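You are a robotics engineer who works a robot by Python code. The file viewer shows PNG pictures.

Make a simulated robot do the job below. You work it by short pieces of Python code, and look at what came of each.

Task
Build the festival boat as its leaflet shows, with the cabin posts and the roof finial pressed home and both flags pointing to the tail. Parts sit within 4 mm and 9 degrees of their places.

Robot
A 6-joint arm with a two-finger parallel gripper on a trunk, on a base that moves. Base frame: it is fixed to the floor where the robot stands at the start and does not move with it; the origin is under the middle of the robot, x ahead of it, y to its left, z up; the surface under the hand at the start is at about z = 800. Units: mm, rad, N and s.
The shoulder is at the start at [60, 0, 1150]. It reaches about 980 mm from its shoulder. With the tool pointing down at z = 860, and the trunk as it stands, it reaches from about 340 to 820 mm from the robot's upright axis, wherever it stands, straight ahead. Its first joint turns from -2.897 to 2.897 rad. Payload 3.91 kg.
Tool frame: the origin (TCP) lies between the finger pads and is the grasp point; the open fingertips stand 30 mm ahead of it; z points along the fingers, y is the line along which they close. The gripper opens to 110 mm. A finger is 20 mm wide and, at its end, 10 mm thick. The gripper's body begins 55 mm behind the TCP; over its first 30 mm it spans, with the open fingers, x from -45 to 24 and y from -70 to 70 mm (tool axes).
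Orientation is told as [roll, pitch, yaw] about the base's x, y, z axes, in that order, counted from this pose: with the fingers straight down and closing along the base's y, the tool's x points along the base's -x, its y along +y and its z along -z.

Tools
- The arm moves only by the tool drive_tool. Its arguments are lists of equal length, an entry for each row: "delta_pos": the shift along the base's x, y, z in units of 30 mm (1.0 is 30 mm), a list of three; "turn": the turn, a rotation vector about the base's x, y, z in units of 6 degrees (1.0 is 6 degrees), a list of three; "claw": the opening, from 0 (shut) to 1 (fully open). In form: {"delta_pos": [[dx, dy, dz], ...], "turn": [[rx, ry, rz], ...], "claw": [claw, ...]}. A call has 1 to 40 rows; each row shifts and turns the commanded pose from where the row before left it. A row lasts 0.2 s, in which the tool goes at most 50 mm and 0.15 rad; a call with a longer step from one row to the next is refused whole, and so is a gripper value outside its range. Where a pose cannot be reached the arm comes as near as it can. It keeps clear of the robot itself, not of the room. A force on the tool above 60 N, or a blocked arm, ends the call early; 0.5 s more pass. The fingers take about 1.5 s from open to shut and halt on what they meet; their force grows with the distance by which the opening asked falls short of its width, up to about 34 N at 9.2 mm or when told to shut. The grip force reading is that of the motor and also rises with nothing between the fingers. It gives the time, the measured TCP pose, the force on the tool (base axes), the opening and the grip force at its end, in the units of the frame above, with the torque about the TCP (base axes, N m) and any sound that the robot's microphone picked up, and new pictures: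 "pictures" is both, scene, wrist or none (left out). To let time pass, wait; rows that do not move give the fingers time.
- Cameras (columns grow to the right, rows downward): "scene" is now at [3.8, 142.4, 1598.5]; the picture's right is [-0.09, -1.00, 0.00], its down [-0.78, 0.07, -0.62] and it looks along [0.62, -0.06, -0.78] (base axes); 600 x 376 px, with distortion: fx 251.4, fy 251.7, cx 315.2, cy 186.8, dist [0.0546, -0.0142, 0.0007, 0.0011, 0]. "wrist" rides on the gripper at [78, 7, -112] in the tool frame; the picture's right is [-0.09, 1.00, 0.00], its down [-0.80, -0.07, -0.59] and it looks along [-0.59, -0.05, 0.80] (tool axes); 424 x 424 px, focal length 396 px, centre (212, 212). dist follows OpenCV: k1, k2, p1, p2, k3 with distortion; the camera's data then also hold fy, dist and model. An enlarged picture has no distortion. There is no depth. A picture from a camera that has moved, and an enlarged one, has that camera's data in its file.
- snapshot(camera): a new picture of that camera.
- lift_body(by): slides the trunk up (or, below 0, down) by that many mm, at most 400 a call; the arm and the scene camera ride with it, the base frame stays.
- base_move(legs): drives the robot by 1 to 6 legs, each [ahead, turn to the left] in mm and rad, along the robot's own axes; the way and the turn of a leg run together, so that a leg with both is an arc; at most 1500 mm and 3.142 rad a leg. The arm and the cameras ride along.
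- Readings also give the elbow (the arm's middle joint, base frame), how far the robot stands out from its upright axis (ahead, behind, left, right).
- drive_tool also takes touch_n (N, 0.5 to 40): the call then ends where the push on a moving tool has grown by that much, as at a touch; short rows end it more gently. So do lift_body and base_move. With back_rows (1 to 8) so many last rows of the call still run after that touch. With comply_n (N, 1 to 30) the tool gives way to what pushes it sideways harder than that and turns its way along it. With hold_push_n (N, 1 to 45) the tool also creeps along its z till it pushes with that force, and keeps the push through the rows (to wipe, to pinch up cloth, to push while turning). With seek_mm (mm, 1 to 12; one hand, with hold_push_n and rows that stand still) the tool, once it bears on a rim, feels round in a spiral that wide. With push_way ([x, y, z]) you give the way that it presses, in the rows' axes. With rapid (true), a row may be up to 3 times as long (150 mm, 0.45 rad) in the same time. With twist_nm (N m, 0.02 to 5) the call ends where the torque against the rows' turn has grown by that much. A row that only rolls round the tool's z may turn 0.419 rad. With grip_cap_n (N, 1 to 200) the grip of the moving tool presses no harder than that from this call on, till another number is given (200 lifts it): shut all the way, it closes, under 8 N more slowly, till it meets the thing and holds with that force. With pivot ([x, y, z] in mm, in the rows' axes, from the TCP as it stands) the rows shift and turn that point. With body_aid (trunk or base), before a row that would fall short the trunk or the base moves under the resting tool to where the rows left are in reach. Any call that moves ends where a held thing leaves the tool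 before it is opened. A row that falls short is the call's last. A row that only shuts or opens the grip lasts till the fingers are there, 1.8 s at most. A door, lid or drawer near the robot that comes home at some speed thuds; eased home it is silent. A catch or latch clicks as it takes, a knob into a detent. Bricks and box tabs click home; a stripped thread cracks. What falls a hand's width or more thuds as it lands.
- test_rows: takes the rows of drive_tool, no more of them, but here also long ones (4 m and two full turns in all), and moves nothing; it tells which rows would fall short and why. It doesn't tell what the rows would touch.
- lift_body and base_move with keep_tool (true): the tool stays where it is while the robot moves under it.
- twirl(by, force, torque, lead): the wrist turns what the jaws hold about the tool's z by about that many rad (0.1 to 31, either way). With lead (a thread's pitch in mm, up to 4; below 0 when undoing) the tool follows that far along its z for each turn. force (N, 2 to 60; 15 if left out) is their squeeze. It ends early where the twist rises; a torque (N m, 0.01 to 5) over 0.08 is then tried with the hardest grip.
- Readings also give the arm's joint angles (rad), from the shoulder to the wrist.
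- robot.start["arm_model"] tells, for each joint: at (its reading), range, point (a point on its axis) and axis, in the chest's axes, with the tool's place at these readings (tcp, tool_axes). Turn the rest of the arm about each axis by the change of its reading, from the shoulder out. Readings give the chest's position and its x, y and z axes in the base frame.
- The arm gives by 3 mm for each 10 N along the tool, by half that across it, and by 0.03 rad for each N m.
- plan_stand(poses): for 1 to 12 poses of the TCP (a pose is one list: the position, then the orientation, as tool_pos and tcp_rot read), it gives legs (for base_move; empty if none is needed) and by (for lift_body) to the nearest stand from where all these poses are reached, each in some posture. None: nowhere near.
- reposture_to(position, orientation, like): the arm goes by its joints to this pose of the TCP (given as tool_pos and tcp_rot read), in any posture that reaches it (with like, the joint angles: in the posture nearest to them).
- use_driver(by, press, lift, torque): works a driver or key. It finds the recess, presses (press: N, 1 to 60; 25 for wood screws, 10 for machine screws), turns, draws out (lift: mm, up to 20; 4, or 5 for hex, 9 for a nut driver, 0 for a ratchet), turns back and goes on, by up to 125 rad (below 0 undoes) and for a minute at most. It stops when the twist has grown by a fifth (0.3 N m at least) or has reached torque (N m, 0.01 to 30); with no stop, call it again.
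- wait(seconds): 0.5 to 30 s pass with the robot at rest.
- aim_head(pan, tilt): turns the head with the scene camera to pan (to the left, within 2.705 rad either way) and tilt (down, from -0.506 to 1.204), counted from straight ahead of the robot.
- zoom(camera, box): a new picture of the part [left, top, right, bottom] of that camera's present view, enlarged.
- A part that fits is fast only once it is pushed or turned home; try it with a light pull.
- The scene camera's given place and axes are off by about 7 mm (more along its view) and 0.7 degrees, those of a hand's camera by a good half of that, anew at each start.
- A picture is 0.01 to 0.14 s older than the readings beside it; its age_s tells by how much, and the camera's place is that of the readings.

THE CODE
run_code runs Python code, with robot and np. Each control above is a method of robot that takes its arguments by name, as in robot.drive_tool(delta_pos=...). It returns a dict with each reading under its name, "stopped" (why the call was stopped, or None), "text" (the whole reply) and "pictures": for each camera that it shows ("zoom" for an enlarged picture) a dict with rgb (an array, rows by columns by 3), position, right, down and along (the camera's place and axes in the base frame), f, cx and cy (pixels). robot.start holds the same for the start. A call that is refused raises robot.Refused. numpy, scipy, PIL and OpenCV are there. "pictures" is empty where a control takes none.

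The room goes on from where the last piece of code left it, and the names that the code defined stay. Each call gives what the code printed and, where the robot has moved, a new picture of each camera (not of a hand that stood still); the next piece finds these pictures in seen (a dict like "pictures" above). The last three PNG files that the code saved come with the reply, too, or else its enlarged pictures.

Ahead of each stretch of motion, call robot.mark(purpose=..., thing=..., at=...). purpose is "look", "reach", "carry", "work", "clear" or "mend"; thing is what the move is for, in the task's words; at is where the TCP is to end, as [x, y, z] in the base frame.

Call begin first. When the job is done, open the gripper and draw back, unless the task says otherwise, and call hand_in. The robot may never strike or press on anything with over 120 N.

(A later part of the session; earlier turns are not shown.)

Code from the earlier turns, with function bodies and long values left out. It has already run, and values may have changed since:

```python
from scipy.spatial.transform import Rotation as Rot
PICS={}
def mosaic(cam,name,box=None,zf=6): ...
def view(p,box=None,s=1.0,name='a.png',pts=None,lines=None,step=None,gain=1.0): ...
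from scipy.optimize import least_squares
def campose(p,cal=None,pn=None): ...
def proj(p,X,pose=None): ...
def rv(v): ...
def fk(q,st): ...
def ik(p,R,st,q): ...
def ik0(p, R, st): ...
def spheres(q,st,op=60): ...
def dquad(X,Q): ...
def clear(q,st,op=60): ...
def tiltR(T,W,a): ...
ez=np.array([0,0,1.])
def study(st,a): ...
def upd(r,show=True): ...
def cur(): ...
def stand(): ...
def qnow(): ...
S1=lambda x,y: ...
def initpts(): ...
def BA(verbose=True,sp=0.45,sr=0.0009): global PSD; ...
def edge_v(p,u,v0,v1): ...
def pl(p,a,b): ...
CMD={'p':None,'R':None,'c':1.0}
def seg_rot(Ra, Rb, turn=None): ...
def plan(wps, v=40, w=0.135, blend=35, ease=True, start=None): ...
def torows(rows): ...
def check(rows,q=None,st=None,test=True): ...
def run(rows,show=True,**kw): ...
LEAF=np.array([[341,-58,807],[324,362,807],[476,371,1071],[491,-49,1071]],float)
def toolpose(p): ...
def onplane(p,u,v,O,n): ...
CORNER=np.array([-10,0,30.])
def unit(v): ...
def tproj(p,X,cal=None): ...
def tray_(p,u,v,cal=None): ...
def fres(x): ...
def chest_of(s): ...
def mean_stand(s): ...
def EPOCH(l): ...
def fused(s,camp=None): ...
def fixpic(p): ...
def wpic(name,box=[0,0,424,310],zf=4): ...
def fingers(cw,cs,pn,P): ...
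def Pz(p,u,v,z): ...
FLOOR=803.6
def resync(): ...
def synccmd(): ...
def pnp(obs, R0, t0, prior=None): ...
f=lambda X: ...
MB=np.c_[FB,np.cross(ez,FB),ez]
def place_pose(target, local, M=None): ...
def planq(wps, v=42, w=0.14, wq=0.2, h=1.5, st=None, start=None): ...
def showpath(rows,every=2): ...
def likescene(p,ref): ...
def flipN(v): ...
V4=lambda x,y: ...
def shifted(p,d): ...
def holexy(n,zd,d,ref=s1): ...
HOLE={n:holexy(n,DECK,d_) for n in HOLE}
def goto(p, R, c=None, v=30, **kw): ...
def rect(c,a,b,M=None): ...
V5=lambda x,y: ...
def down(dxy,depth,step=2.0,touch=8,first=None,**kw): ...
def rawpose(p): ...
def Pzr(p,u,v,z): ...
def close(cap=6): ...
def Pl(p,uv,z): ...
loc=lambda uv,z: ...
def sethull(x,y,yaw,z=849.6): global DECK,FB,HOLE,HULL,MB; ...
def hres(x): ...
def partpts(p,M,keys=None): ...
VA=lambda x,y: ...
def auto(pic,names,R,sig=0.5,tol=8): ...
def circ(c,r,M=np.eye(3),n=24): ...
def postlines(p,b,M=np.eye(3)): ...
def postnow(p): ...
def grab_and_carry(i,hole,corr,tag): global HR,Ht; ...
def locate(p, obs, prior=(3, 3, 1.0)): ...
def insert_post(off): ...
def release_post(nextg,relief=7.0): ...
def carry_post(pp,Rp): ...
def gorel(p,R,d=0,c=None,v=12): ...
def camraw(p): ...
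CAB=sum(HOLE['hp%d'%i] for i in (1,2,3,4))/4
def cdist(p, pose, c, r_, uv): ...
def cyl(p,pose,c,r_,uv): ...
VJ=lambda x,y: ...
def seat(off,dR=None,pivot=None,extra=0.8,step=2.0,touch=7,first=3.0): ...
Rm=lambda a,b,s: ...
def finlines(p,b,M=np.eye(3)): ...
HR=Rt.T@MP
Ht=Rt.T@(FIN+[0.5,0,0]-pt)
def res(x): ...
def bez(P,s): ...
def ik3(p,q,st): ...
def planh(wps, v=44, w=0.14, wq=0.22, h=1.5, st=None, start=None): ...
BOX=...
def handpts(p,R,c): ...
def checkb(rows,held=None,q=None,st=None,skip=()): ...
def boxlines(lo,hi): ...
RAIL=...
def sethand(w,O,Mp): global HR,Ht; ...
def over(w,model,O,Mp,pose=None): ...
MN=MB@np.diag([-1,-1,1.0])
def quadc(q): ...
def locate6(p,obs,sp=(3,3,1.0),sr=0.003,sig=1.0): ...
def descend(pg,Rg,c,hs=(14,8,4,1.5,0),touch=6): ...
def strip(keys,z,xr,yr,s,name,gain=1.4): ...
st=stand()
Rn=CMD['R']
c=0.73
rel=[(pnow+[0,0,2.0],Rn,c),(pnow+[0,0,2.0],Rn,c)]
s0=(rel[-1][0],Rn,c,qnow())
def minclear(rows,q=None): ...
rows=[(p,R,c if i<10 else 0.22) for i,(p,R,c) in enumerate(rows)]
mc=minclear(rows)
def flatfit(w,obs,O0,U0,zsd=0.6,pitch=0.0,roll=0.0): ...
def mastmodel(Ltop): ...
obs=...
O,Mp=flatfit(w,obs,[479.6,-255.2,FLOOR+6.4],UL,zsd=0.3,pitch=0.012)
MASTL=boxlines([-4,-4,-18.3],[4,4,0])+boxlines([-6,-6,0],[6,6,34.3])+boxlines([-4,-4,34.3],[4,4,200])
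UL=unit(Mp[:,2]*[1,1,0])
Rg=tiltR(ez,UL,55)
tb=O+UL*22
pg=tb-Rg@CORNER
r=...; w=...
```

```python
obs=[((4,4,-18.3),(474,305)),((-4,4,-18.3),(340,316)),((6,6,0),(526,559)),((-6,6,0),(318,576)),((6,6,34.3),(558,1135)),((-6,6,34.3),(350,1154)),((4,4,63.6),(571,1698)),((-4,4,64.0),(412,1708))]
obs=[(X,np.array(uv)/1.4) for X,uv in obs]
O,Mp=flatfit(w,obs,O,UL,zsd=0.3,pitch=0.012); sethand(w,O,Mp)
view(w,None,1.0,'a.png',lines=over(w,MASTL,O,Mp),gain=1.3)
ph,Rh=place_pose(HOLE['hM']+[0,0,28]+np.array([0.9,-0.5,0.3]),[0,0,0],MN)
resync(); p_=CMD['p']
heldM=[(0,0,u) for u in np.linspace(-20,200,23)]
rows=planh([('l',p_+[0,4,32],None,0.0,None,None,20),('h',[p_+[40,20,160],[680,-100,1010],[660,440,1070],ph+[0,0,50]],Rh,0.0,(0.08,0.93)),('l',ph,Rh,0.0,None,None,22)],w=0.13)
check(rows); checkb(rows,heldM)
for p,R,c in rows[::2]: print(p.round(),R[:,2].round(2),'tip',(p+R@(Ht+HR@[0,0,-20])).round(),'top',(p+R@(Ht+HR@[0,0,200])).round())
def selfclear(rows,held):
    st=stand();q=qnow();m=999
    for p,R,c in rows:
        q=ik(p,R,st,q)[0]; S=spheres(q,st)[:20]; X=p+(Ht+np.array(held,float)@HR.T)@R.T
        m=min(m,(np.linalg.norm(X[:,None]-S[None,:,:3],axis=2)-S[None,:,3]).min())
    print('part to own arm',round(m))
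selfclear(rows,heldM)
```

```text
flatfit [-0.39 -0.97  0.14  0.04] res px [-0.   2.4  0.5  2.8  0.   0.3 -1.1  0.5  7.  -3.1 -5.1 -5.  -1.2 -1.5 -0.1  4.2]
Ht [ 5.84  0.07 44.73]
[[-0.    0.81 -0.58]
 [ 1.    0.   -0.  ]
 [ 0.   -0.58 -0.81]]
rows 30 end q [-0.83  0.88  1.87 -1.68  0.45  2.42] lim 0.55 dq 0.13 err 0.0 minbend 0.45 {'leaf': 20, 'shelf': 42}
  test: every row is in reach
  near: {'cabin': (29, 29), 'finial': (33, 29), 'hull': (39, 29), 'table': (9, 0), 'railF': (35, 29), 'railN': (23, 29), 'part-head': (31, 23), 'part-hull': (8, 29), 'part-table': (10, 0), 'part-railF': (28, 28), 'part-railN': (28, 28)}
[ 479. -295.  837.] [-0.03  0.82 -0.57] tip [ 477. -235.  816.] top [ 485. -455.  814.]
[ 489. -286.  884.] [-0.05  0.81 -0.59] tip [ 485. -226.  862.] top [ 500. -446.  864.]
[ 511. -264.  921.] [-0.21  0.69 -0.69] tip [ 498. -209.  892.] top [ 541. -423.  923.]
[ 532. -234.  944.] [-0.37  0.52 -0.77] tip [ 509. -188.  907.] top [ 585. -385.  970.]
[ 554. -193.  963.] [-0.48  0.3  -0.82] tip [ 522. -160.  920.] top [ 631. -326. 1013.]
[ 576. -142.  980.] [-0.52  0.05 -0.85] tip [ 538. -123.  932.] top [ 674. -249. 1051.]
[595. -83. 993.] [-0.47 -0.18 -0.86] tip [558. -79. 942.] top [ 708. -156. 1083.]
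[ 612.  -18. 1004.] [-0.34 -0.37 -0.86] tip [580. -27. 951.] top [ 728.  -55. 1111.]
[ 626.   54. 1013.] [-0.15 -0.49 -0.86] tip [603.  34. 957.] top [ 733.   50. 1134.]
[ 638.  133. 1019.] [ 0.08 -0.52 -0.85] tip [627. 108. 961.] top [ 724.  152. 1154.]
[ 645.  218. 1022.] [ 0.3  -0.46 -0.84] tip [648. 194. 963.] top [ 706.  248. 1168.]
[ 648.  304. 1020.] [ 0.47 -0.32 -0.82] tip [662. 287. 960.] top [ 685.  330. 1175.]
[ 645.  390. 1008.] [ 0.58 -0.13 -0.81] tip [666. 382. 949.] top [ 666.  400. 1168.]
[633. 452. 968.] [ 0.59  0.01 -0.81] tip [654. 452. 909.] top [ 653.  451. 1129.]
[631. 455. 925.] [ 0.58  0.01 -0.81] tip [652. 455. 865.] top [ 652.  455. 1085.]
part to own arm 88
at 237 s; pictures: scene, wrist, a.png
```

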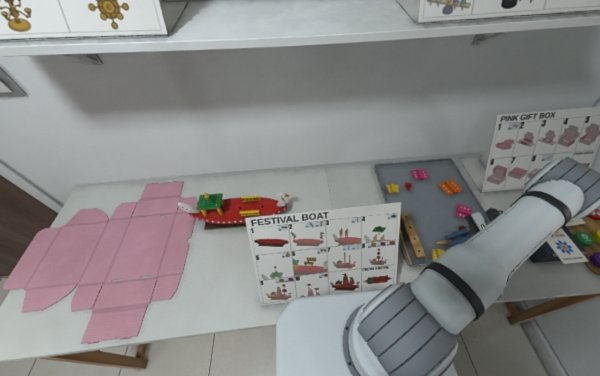

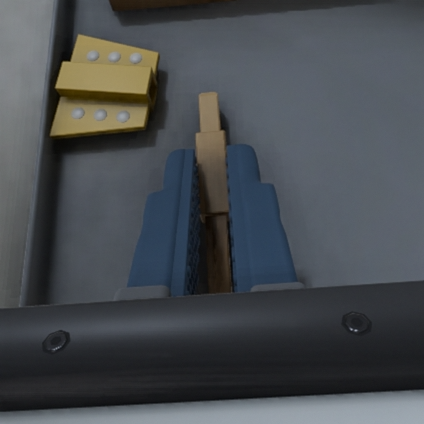

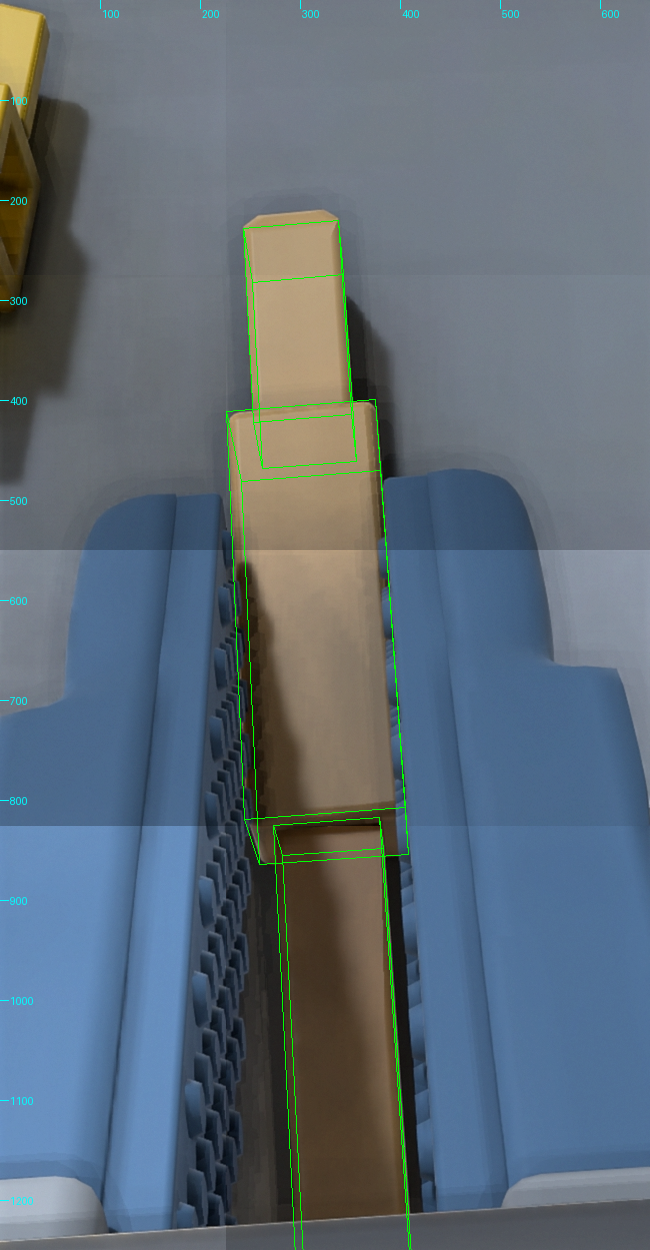

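```python
rows=planh([('l',p_+[0,4,32],None,0.0,None,None,20),('h',[p_+[60,10,160],[720,-100,1010],[690,450,1070],ph+[0,0,50]],Rh,0.0,(0.08,0.93)),('l',ph,Rh,0.0,None,None,22)],w=0.13)
check(rows); checkb(rows,heldM); mc=minclear(rows)
if min(mc.values())>25:
    robot.mark(purpose='carry',thing='long mast',at=[float(x) for x in ph-[0,0,28]])
    r=run(rows)
    w=wpic('m1d',[0,0,424,260],4); sP=mosaic('scene','sM1',[190,130,300,235]); likescene(sP,PICS['sD'])
    O,Mp=postnow(w); print(O,Mp)
    HL_=[proj(w,rect(HOLE[k],a,a),rawpose(w)) for k,a in (('hM',4.2),('hF',4.2))]
    RL=over(w,RAIL[:12],(HOLE['hr1']+HOLE['hr2'])/2,MB)+over(w,RAIL[:12],(HOLE['hr3']+HOLE['hr4'])/2,MB)
    view(w,None,1.0,'a.png',lines=over(w,MASTL,O,Mp)+HL_+RL,gain=1.3); view(sP,None,2.0,'b.png',gain=1.2,lines=over(sP,MASTL,O,Mp,campose(sP)))
```

```text
rows 30 end q [-0.83  0.88  1.87 -1.68  0.45  2.42] lim 0.55 dq 0.12 err 0.0 minbend 0.45 {'leaf': 35, 'shelf': 33}
  test: every row is in reach
  near: {'cabin': (29, 29), 'finial': (33, 29), 'hull': (39, 29), 'table': (9, 0), 'railF': (35, 29), 'railN': (23, 29), 'part-hull': (8, 29), 'part-table': (10, 0), 'part-railF': (28, 28), 'part-railN': (28, 28)}
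t=243.9 stop: None | p [632.1 455.4 917.6] rpy [0.004, -0.625, 0.005] F [0.9, -0.7, -0.5] M [-0.01, 0.03, -0.05] open 10.7 gf 34.1
    joints allow a turn about the tool's z of: [0.524, -5.411]
   err p [ 1.09  0.25 -0.04] rot mrad [ 4.87 -2.17 -5.99] q [-0.83  0.88  1.86 -1.68  0.45  2.42]
[653.53 455.7  878.15] [[-0.   -1.   -0.  ]
 [ 1.   -0.   -0.01]
 [ 0.01 -0.    1.  ]]
at 244 s; pictures: scene, wrist, a.png, b.png
```

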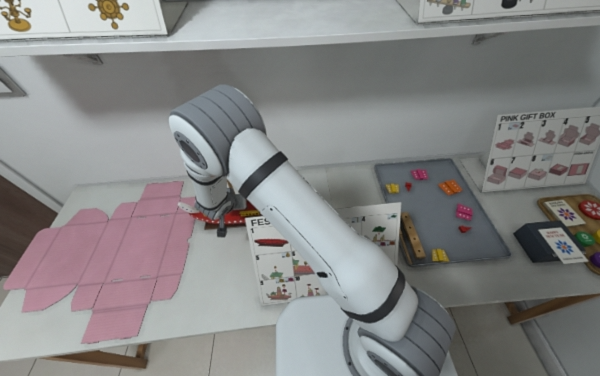

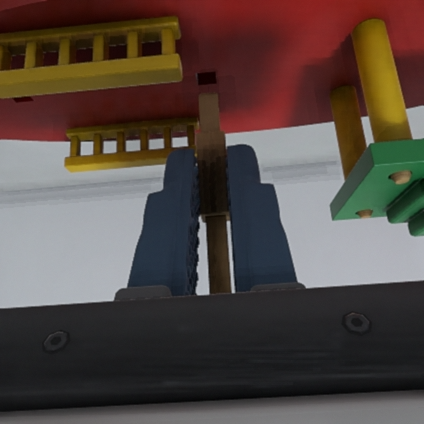

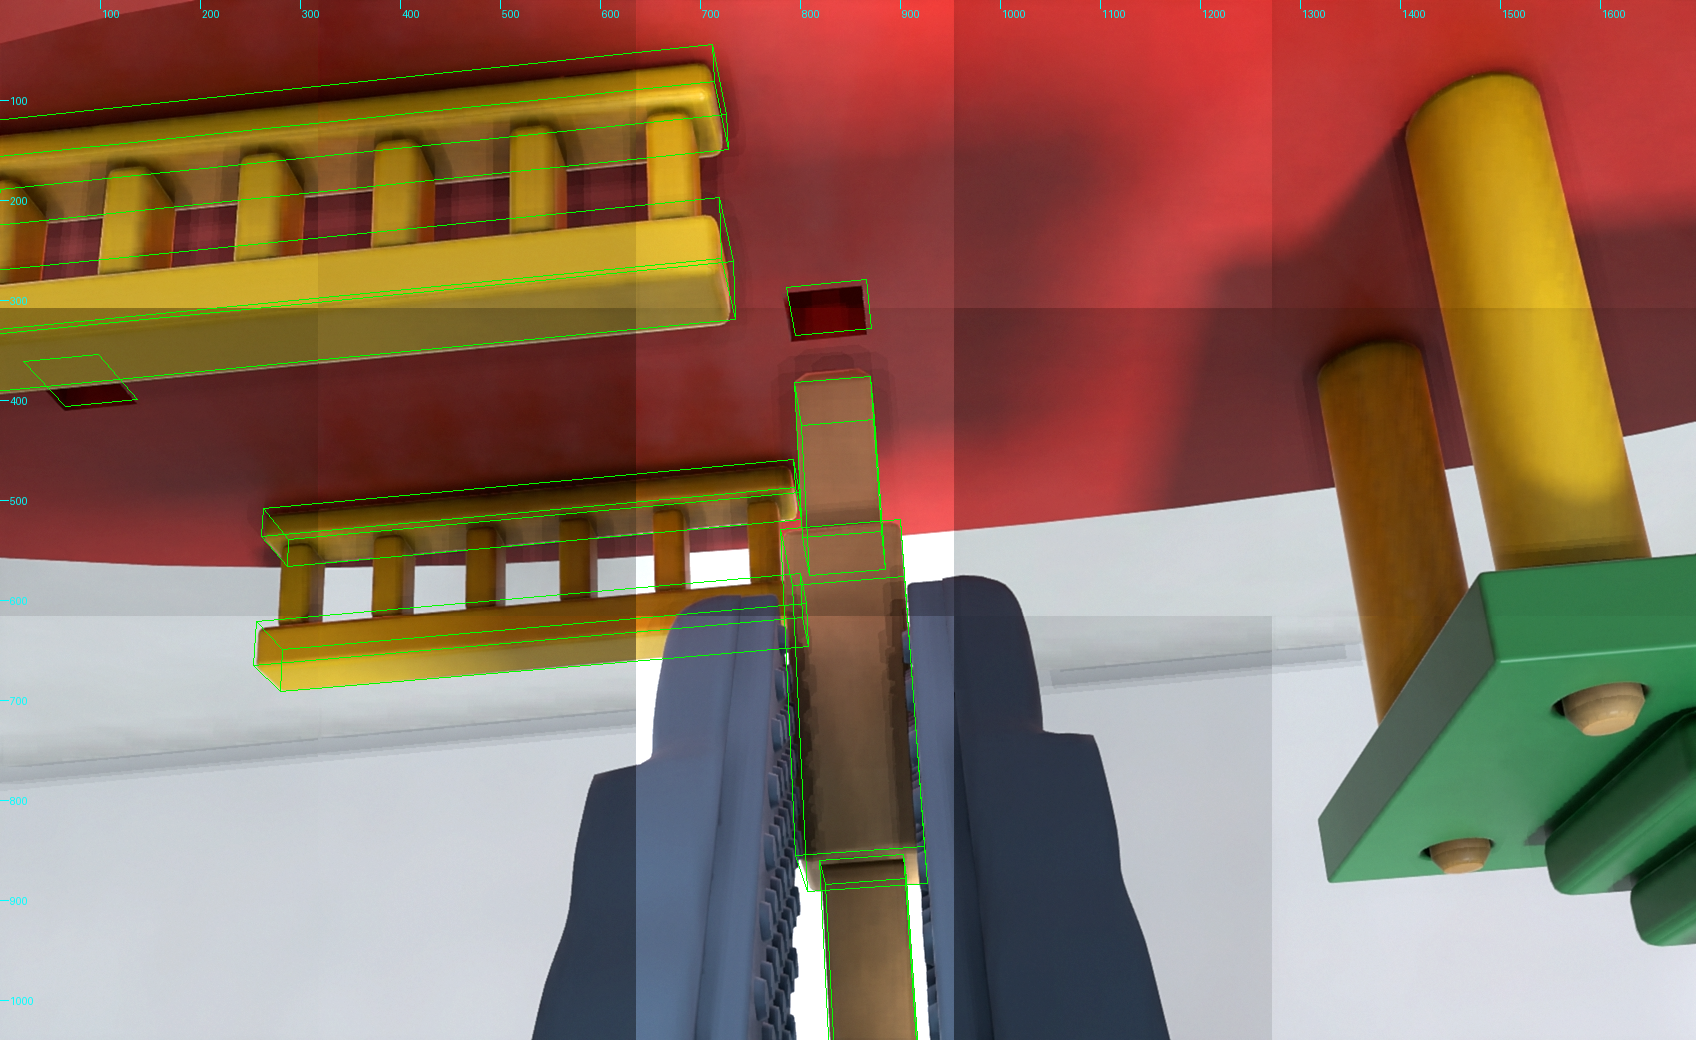

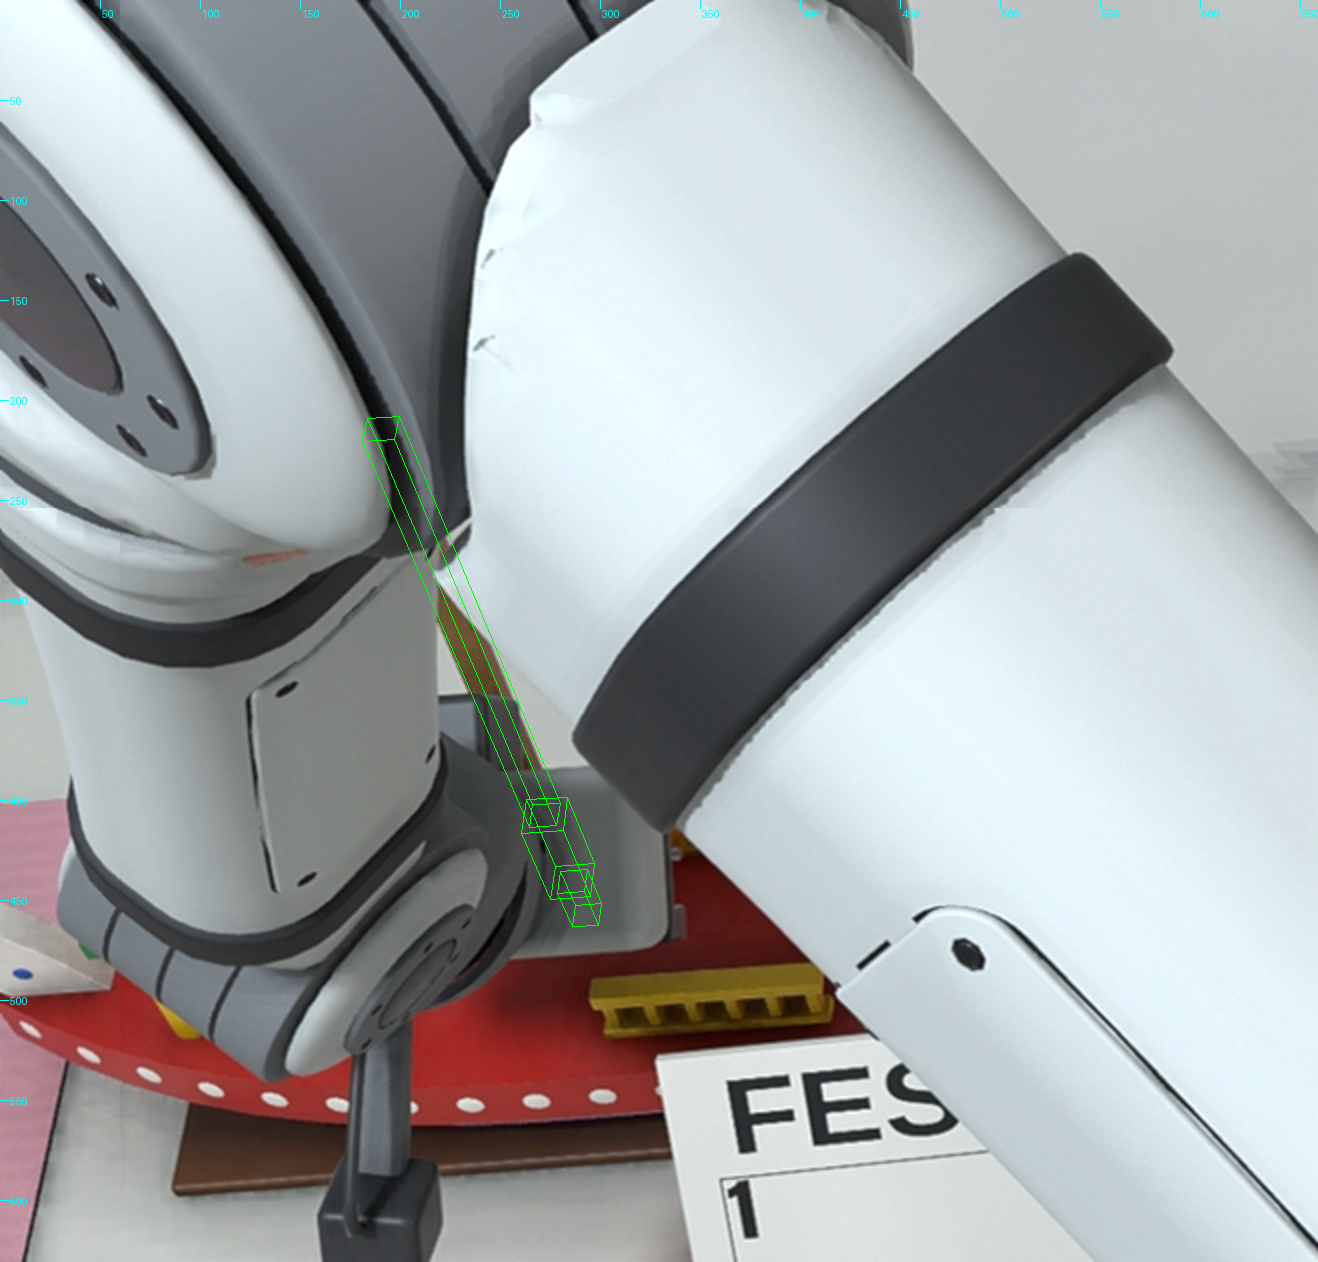

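```python
pts=[CAB+MB@[38.6,-29.56,60.5],CAB+MB@[38.6,29.56,60.5],HOLE['hp4']+[0,0,62.5],HOLE['hp2']+[0,0,62.5]]
L=[proj(w,circ(HOLE[k]+[0,0,z],r_),rawpose(w)) for k in('hp4','hp2') for z,r_ in((0,6),(62.5,2))]
view(w,[1280,40,1696,920],2,'a.png',lines=L,pts=[proj(w,X,rawpose(w))[0] for X in pts],gain=1.3)
view(w,[740,250,940,450],6,'b.png',gain=1.6)
obs=[(HOLE['hM'],quadc([(783,294),(862,286),(867,334),(791,341)])),(HOLE['hF']+MB@[0,4.2,0],(103,406.5))]
for extra in ([],[(pts[0],(1497,660)),(pts[1],(1329,882))]):
    (pt,Rt),cp=locate6(w,obs+extra,(3,3,0.7)); O=pt+Rt@Ht; Mp=Rt@HR
    print(O+Mp@[0,0,-20]-HOLE['hM'],Rot.from_matrix(MN@Mp.T).as_rotvec()*1000)
```

```text
locate6 [-1.34  0.62  0.3  -1.16 -0.09  0.38] res [ 0.1 -0.1 -0.1  0.2] sd [0.41 0.21 0.27 2.13 2.98 2.51]
[0.78 0.44 8.86] [-4.65  2.04  4.88]
locate6 [-2.01  0.54  1.3   2.51  5.27  4.57] res [-2.  -0.8  0.9 -0.3 -0.1  1.2  1.3 -0.3] sd [0.2  0.12 0.1  1.17 1.69 1.85]
[-0.21  0.67  9.74] [-8.31 -3.35  0.7 ]
at 244 s; pictures: a.png, b.png
```

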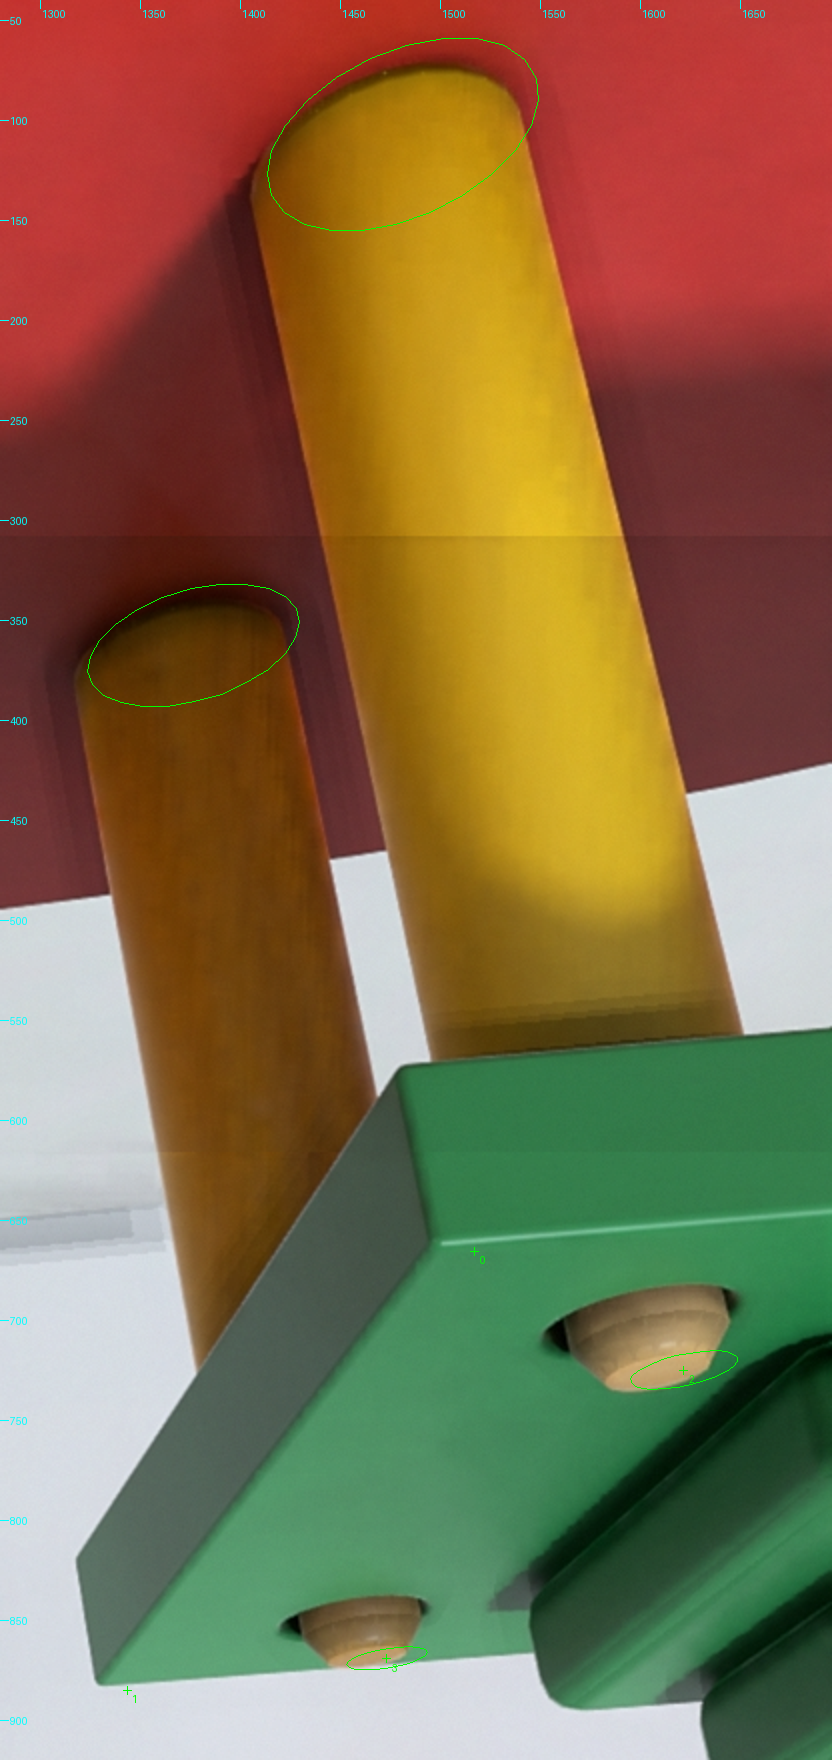

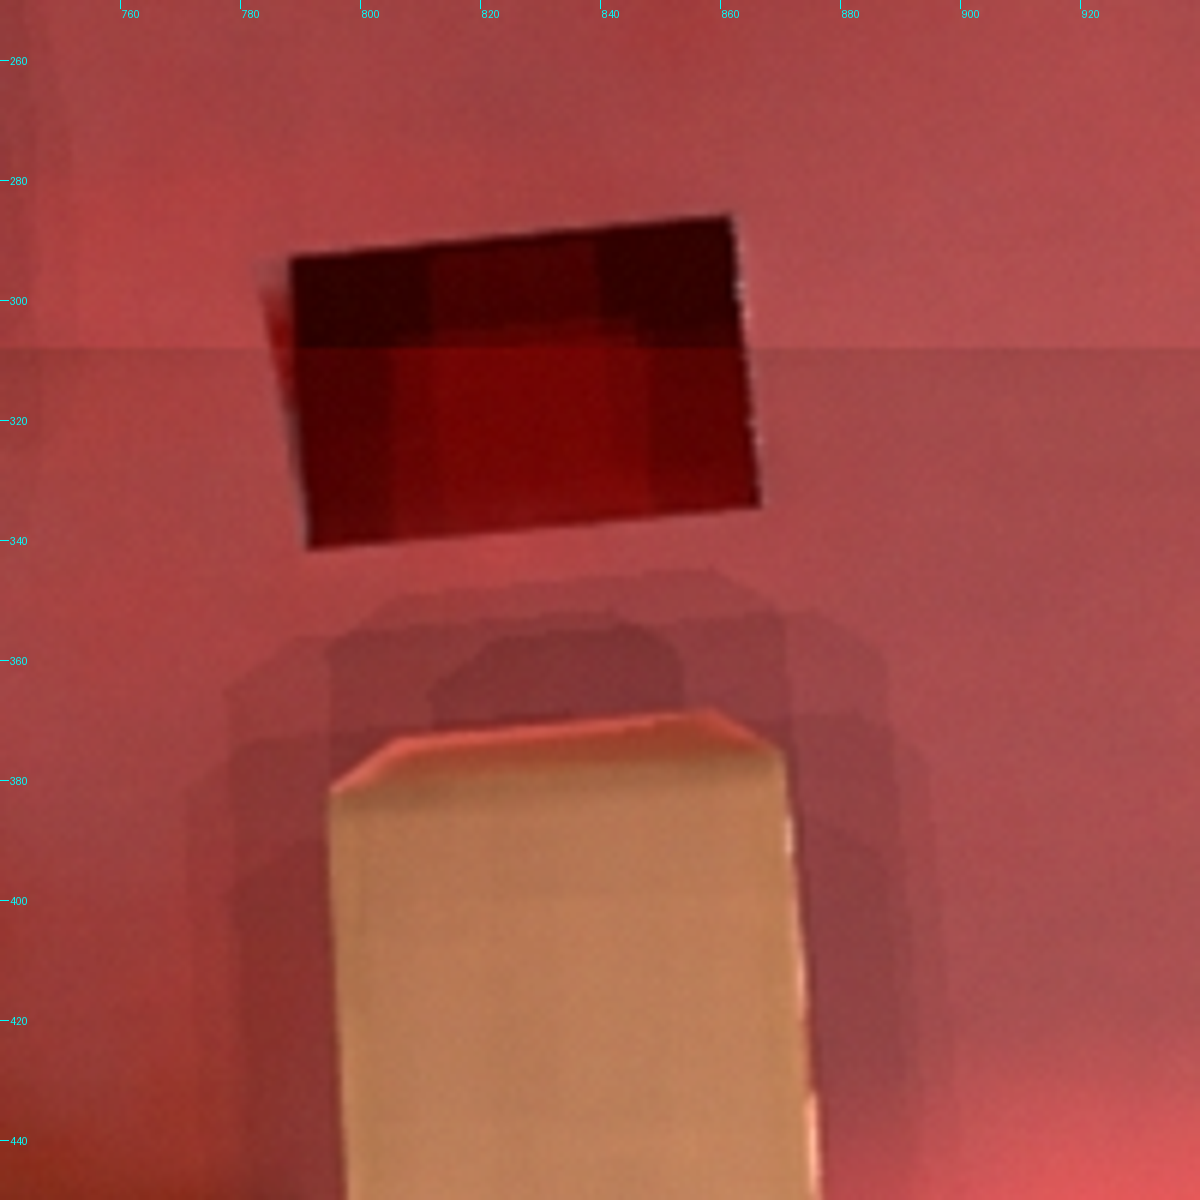

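```python
r=seat([-0.7,-0.45,-28.8],extra=1.5,step=2.4,touch=7)
w=wpic('m1e',[100,20,320,230],5); O,Mp=postnow(w); print(O)
view(w,None,1.0,'a.png',lines=over(w,MASTL,O,Mp),gain=1.5)
```

```text
t=246.7 stop: None | p [632.1 454.6 890.3] rpy [0.004, -0.628, 0.005] F [-0.6, -0.7, 4.6] M [-0.06, -0.04, 0.01] open 10.7 gf 34.4
    joints allow a turn about the tool's z of: [0.524, -5.411]
   err p [ 1.79 -0.1   2.96] rot mrad [ 4.89 -5.17 -5.98] q [-0.83  0.94  1.84 -1.77  0.46  2.52]
   moved [ -0.53  -1.27 -28.39] wanted [ -0.7   -0.45 -28.8 ]
[653.22 454.59 850.08]
at 247 s; pictures: scene, wrist, a.png
```

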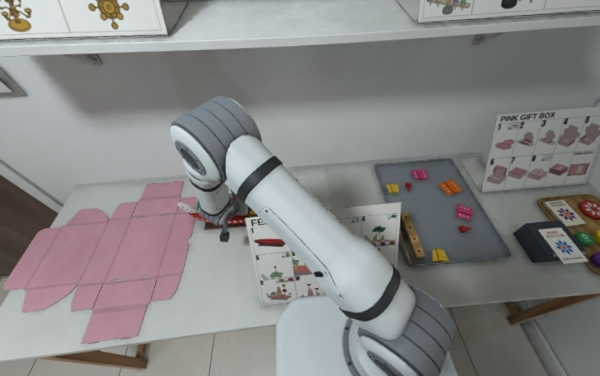

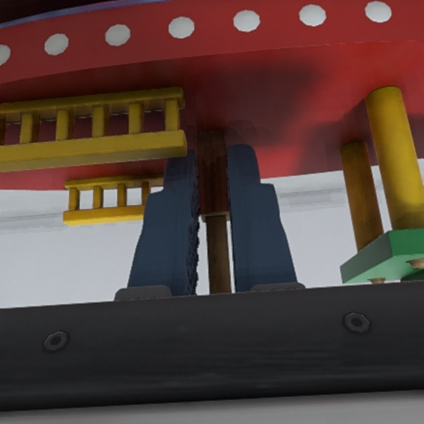

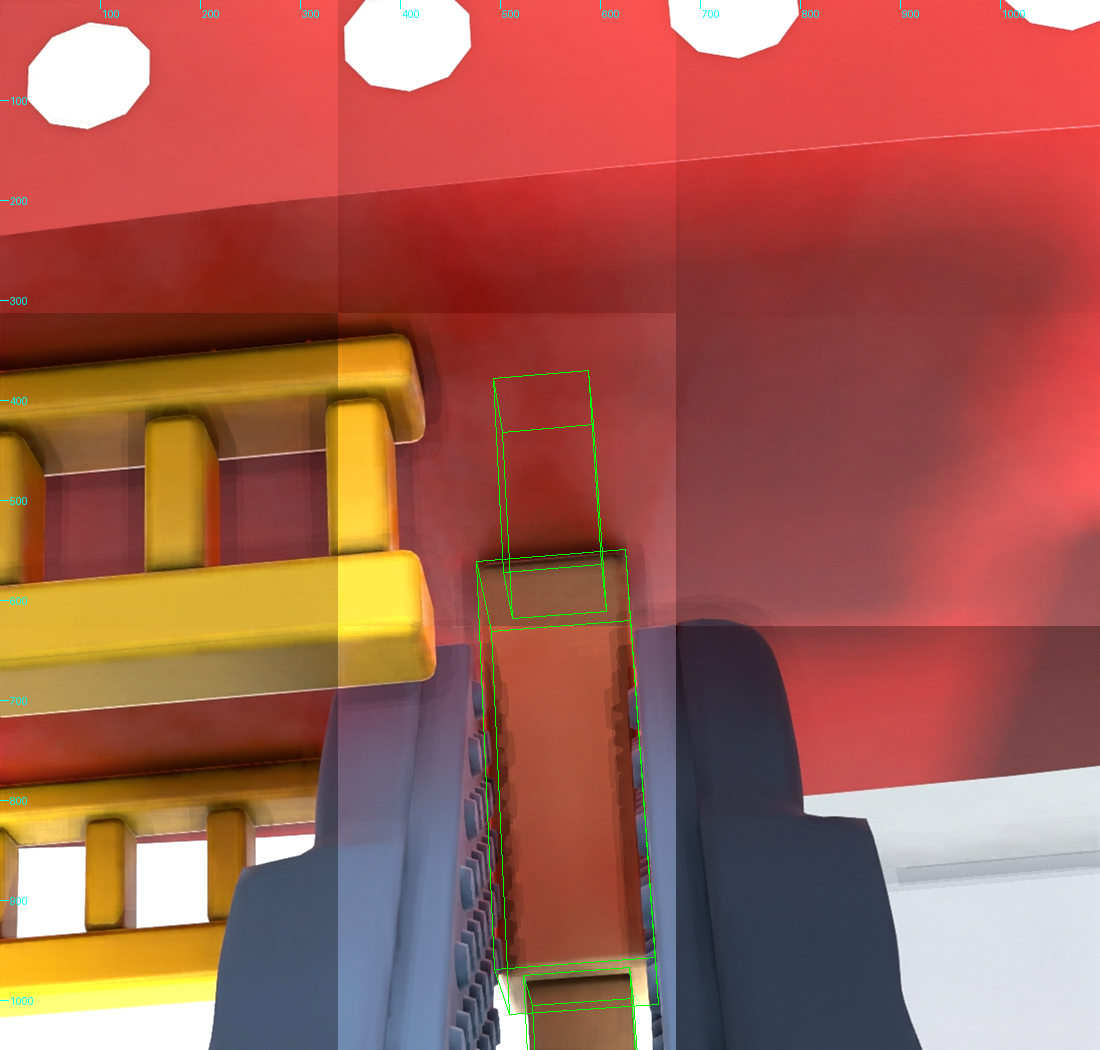

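```python
BOX['main']=([645.5,450,849],[657.5,462,1051]); BOX['rack']=([428,-178,803],[606,-144,819.5])
US=unit(np.array([-1,-0.033,0])); OS=np.array([552.2,-118.7,FLOOR+6.6])
Rg=tiltR(ez,US,55); tb=OS+US*22+[0,-3.5,0]; tb[2]=816.0; pg=tb-Rg@CORNER
pnow=CMD['p'].copy(); Rn=CMD['R']; c=0.24
rel=[(pnow+[0,0,2.5],Rn,c),(pnow+[0,0,2.5],Rn,c)]
s0=(rel[-1][0],Rn,c,qnow())
rows=planh([('l',s0[0]+[-24,0,45],Rn,c,None,None,28),('h',[s0[0]+[-24,0,190],[690,300,1080],[760,-100,1020],[620,-230,950],pg+[10,-10,45]],Rg,c,(0.1,0.97)),('l',pg+[0,0,14],Rg,c,None,None,25)],start=s0,w=0.14)
rows=[(p,R,c if i<12 else 0.0) for i,(p,R,c) in enumerate(rows)]
check(rows); checkb(rows)
q=qnow()
for i,(p,R,c) in enumerate(rows):
    q=ik(p,R,st,q)[0]
    if i%2==0 or i==len(rows)-1: print(i,p.round(),R[:,2].round(2),q.round(2),{k:int(v) for k,v in clear(q,st,c*110).items() if v<60})
```

```text
rows 34 end q [ 0.88  1.11  2.44  2.4   1.24 -0.33] lim 0.12 dq 0.21 err 0.0 minbend 0.46 {'leaf': 11, 'shelf': 27}
  test: every row is in reach
  near: {'cabin': (17, 0), 'finial': (26, 0), 'hull': (19, 0), 'table': (27, 33), 'railF': (30, 0), 'railN': (6, 0), 'main': (5, 0), 'rack': (18, 33)}
0 [626. 455. 898.] [ 0.58  0.01 -0.81] [-0.84  0.92  1.86 -1.74  0.46  2.5 ] {'leaf': 33}
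2 [608. 452. 952.] [ 0.59  0.02 -0.8 ] [-0.86  0.78  1.95 -1.66  0.46  2.44] {'leaf': 35}
4 [ 621.  420. 1011.] [ 0.6  -0.04 -0.8 ] [-0.82  0.65  1.99 -1.45  0.5   2.29] {'leaf': 49}
6 [ 638.  368. 1035.] [ 0.5  -0.18 -0.85] [-0.72  0.59  1.96 -1.04  0.57  2.02] {'leaf': 45}
8 [ 654.  308. 1043.] [ 0.33 -0.24 -0.91] [-0.59  0.57  1.92 -0.71  0.63  1.8 ] {}
10 [ 666.  248. 1044.] [ 0.16 -0.21 -0.97] [-0.42  0.56  1.89 -0.41  0.68  1.6 ] {}
12 [ 674.  187. 1040.] [ 0.01 -0.1  -1.  ] [-0.25  0.57  1.86 -0.14  0.73  1.42] {'shelf': 39}
14 [ 679.  128. 1033.] [-0.07  0.07 -0.99] [-0.06  0.59  1.85  0.11  0.77  1.25] {'shelf': 27}
16 [ 680.   71. 1024.] [-0.08  0.26 -0.96] [0.12 0.63 1.84 0.36 0.82 1.08] {'shelf': 31}
18 [ 677.   18. 1012.] [-0.    0.44 -0.9 ] [0.3  0.67 1.85 0.6  0.86 0.92] {'shelf': 48}
20 [670. -31. 999.] [ 0.14  0.58 -0.8 ] [0.46 0.72 1.87 0.84 0.9  0.76] {}
22 [658. -75. 985.] [ 0.32  0.64 -0.69] [0.6  0.78 1.91 1.08 0.95 0.6 ] {}
24 [ 641. -112.  968.] [ 0.52  0.62 -0.58] [0.73 0.83 1.98 1.33 0.99 0.43] {}
26 [ 618. -141.  950.] [ 0.71  0.5  -0.5 ] [0.83 0.88 2.08 1.61 1.04 0.25] {}
28 [ 587. -157.  928.] [ 0.83  0.3  -0.46] [0.89 0.93 2.22 1.92 1.09 0.04] {}
30 [ 544. -149.  901.] [ 0.85  0.07 -0.53] [ 0.89  0.97  2.39  2.29  1.16 -0.21] {'leaf': 38}
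32 [ 514. -126.  863.] [ 0.82  0.03 -0.57] [ 0.88  1.08  2.44  2.39  1.22 -0.32] {'leaf': 11}
33 [ 511. -124.  855.] [ 0.82  0.03 -0.57] [ 0.88  1.11  2.44  2.4   1.24 -0.33] {'leaf': 11}
at 247 s; pictures: scene, wrist
```

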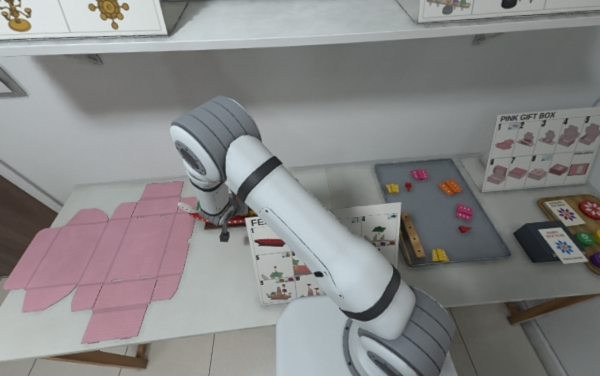

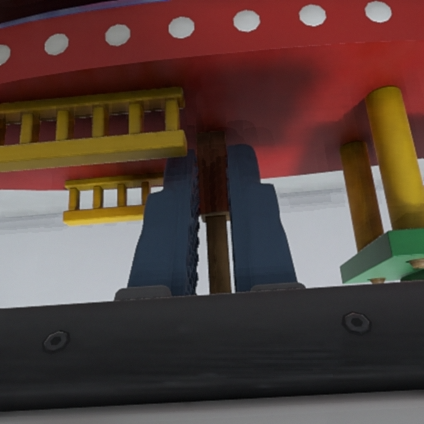

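```python
for yaw in (0,8,14,20,30):
    for a in (55,45):
        Ud=rv([0,0,np.radians(yaw)])@US; R_=tiltR(ez,Ud,a); p_=tb-R_@CORNER; q,D=ik0(p_,R_,st); S=spheres(q,st,0); d=dquad(S[:,:3],LEAF)-S[:,3]; i=d.argmin()
        print(yaw,a,q.round(2),'leaf %.0f'%d[i],i,S[i].round(),'wrist',fk(q,st)[2][4].round(),'body %.0f'%d[22:38].min())
```

```text
0 55 [ 0.88  1.15  2.41  2.4   1.25 -0.34] leaf 17 23 [415. -72. 871.  19.] wrist [ 344. -129.  959.] body 17
0 45 [ 0.81  1.05  2.42  2.49  1.03 -0.28] leaf 18 23 [426. -71. 890.  19.] wrist [ 371. -128.  989.] body 18
8 55 [ 0.94  1.13  2.36  2.22  1.15 -0.34] leaf 24 23 [409. -88. 871.  19.] wrist [ 346. -155.  959.] body 24
8 45 [ 0.85  1.04  2.38  2.32  0.95 -0.29] leaf 23 23 [420. -86. 890.  19.] wrist [ 373. -150.  989.] body 23
14 55 [ 0.96  1.12  2.32  2.09  1.09 -0.32] leaf 30 31 [427. -95. 903.  19.] wrist [ 351. -174.  959.] body 30
14 45 [ 0.88  1.03  2.34  2.18  0.9  -0.27] leaf 31 23 [417. -98. 890.  19.] wrist [ 377. -166.  989.] body 31
20 55 [ 0.98  1.11  2.27  1.95  1.03 -0.28] leaf 39 31 [ 425. -106.  903.   19.] wrist [ 357. -193.  959.] body 39
20 45 [ 0.9   1.02  2.3   2.04  0.86 -0.24] leaf 37 31 [ 440. -100.  918.   19.] wrist [ 383. -182.  989.] body 37
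30 55 [ 0.99  1.1   2.19  1.72  0.97 -0.19] leaf 55 31 [ 423. -125.  903.   19.] wrist [ 372. -222.  959.] body 55
30 45 [ 0.91  1.02  2.23  1.8   0.8  -0.16] leaf 50 31 [ 438. -116.  918.   19.] wrist [ 395. -207.  989.] body 50
at 247 s; pictures: none, as the robot has not moved
```

```python
Ud=rv([0,0,np.radians(13)])@US; Rg=tiltR(ez,Ud,55); pg=tb-Rg@CORNER; c=0.24
rows=planh([('l',s0[0]+[-24,0,45],Rn,c,None,None,28),('h',[s0[0]+[-24,0,190],[680,300,1070],[750,-100,1010],[610,-200,940],pg+[8,-6,45]],Rg,c,(0.1,0.95)),('l',pg+[0,0,12],Rg,c,None,None,25)],start=s0,w=0.14)
rows=[(p,R,c if i<12 else 0.0) for i,(p,R,c) in enumerate(rows)]
check(rows); checkb(rows); mc=minclear(rows)
if min(mc.values())>22:
    robot.mark(purpose='clear',thing='long mast',at=[float(x) for x in rows[2][0]])
    run(rel+rows[:3],show=False)
    robot.mark(purpose='reach',thing='short mast',at=[float(x) for x in pg])
    r=run(rows[3:])
    w=wpic('m2a',[60,0,360,300],5); sO=mosaic('scene','sO4',[170,130,290,235]); likescene(sO,PICS['sD'])
    view(w,None,1.0,'a.png',gain=1.3); view(sO,None,1.8,'b.png',gain=1.2,lines=over(sO,MASTL,HOLE['hM'],MB,campose(sO)))
```

```text
rows 32 end q [ 0.96  1.09  2.35  2.1   1.09 -0.31] lim 0.20 dq 0.21 err 0.0 minbend 0.46 {'leaf': 25, 'shelf': 35}
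  test: every row is in reach
  near: {'cabin': (17, 0), 'finial': (26, 0), 'hull': (19, 0), 'table': (25, 31), 'railF': (30, 0), 'railN': (6, 0), 'main': (5, 0), 'rack': (16, 31)}
t=254.5 stop: None | p [ 512.9 -127.1  854. ] rpy [0.0, 0.962, -2.88] F [-0.2, 0.0, 0.4] M [-0.02, 0.02, 0.0] open 0.1 gf 26.0
    joints allow a turn about the tool's z of: [3.316, -2.618]
   err p [0.89 0.67 0.6 ] rot mrad [ 0.53 -2.    1.71] q [ 0.95  1.09  2.35  2.1   1.09 -0.31]
at 254 s; pictures: scene, wrist, a.png, b.png
```

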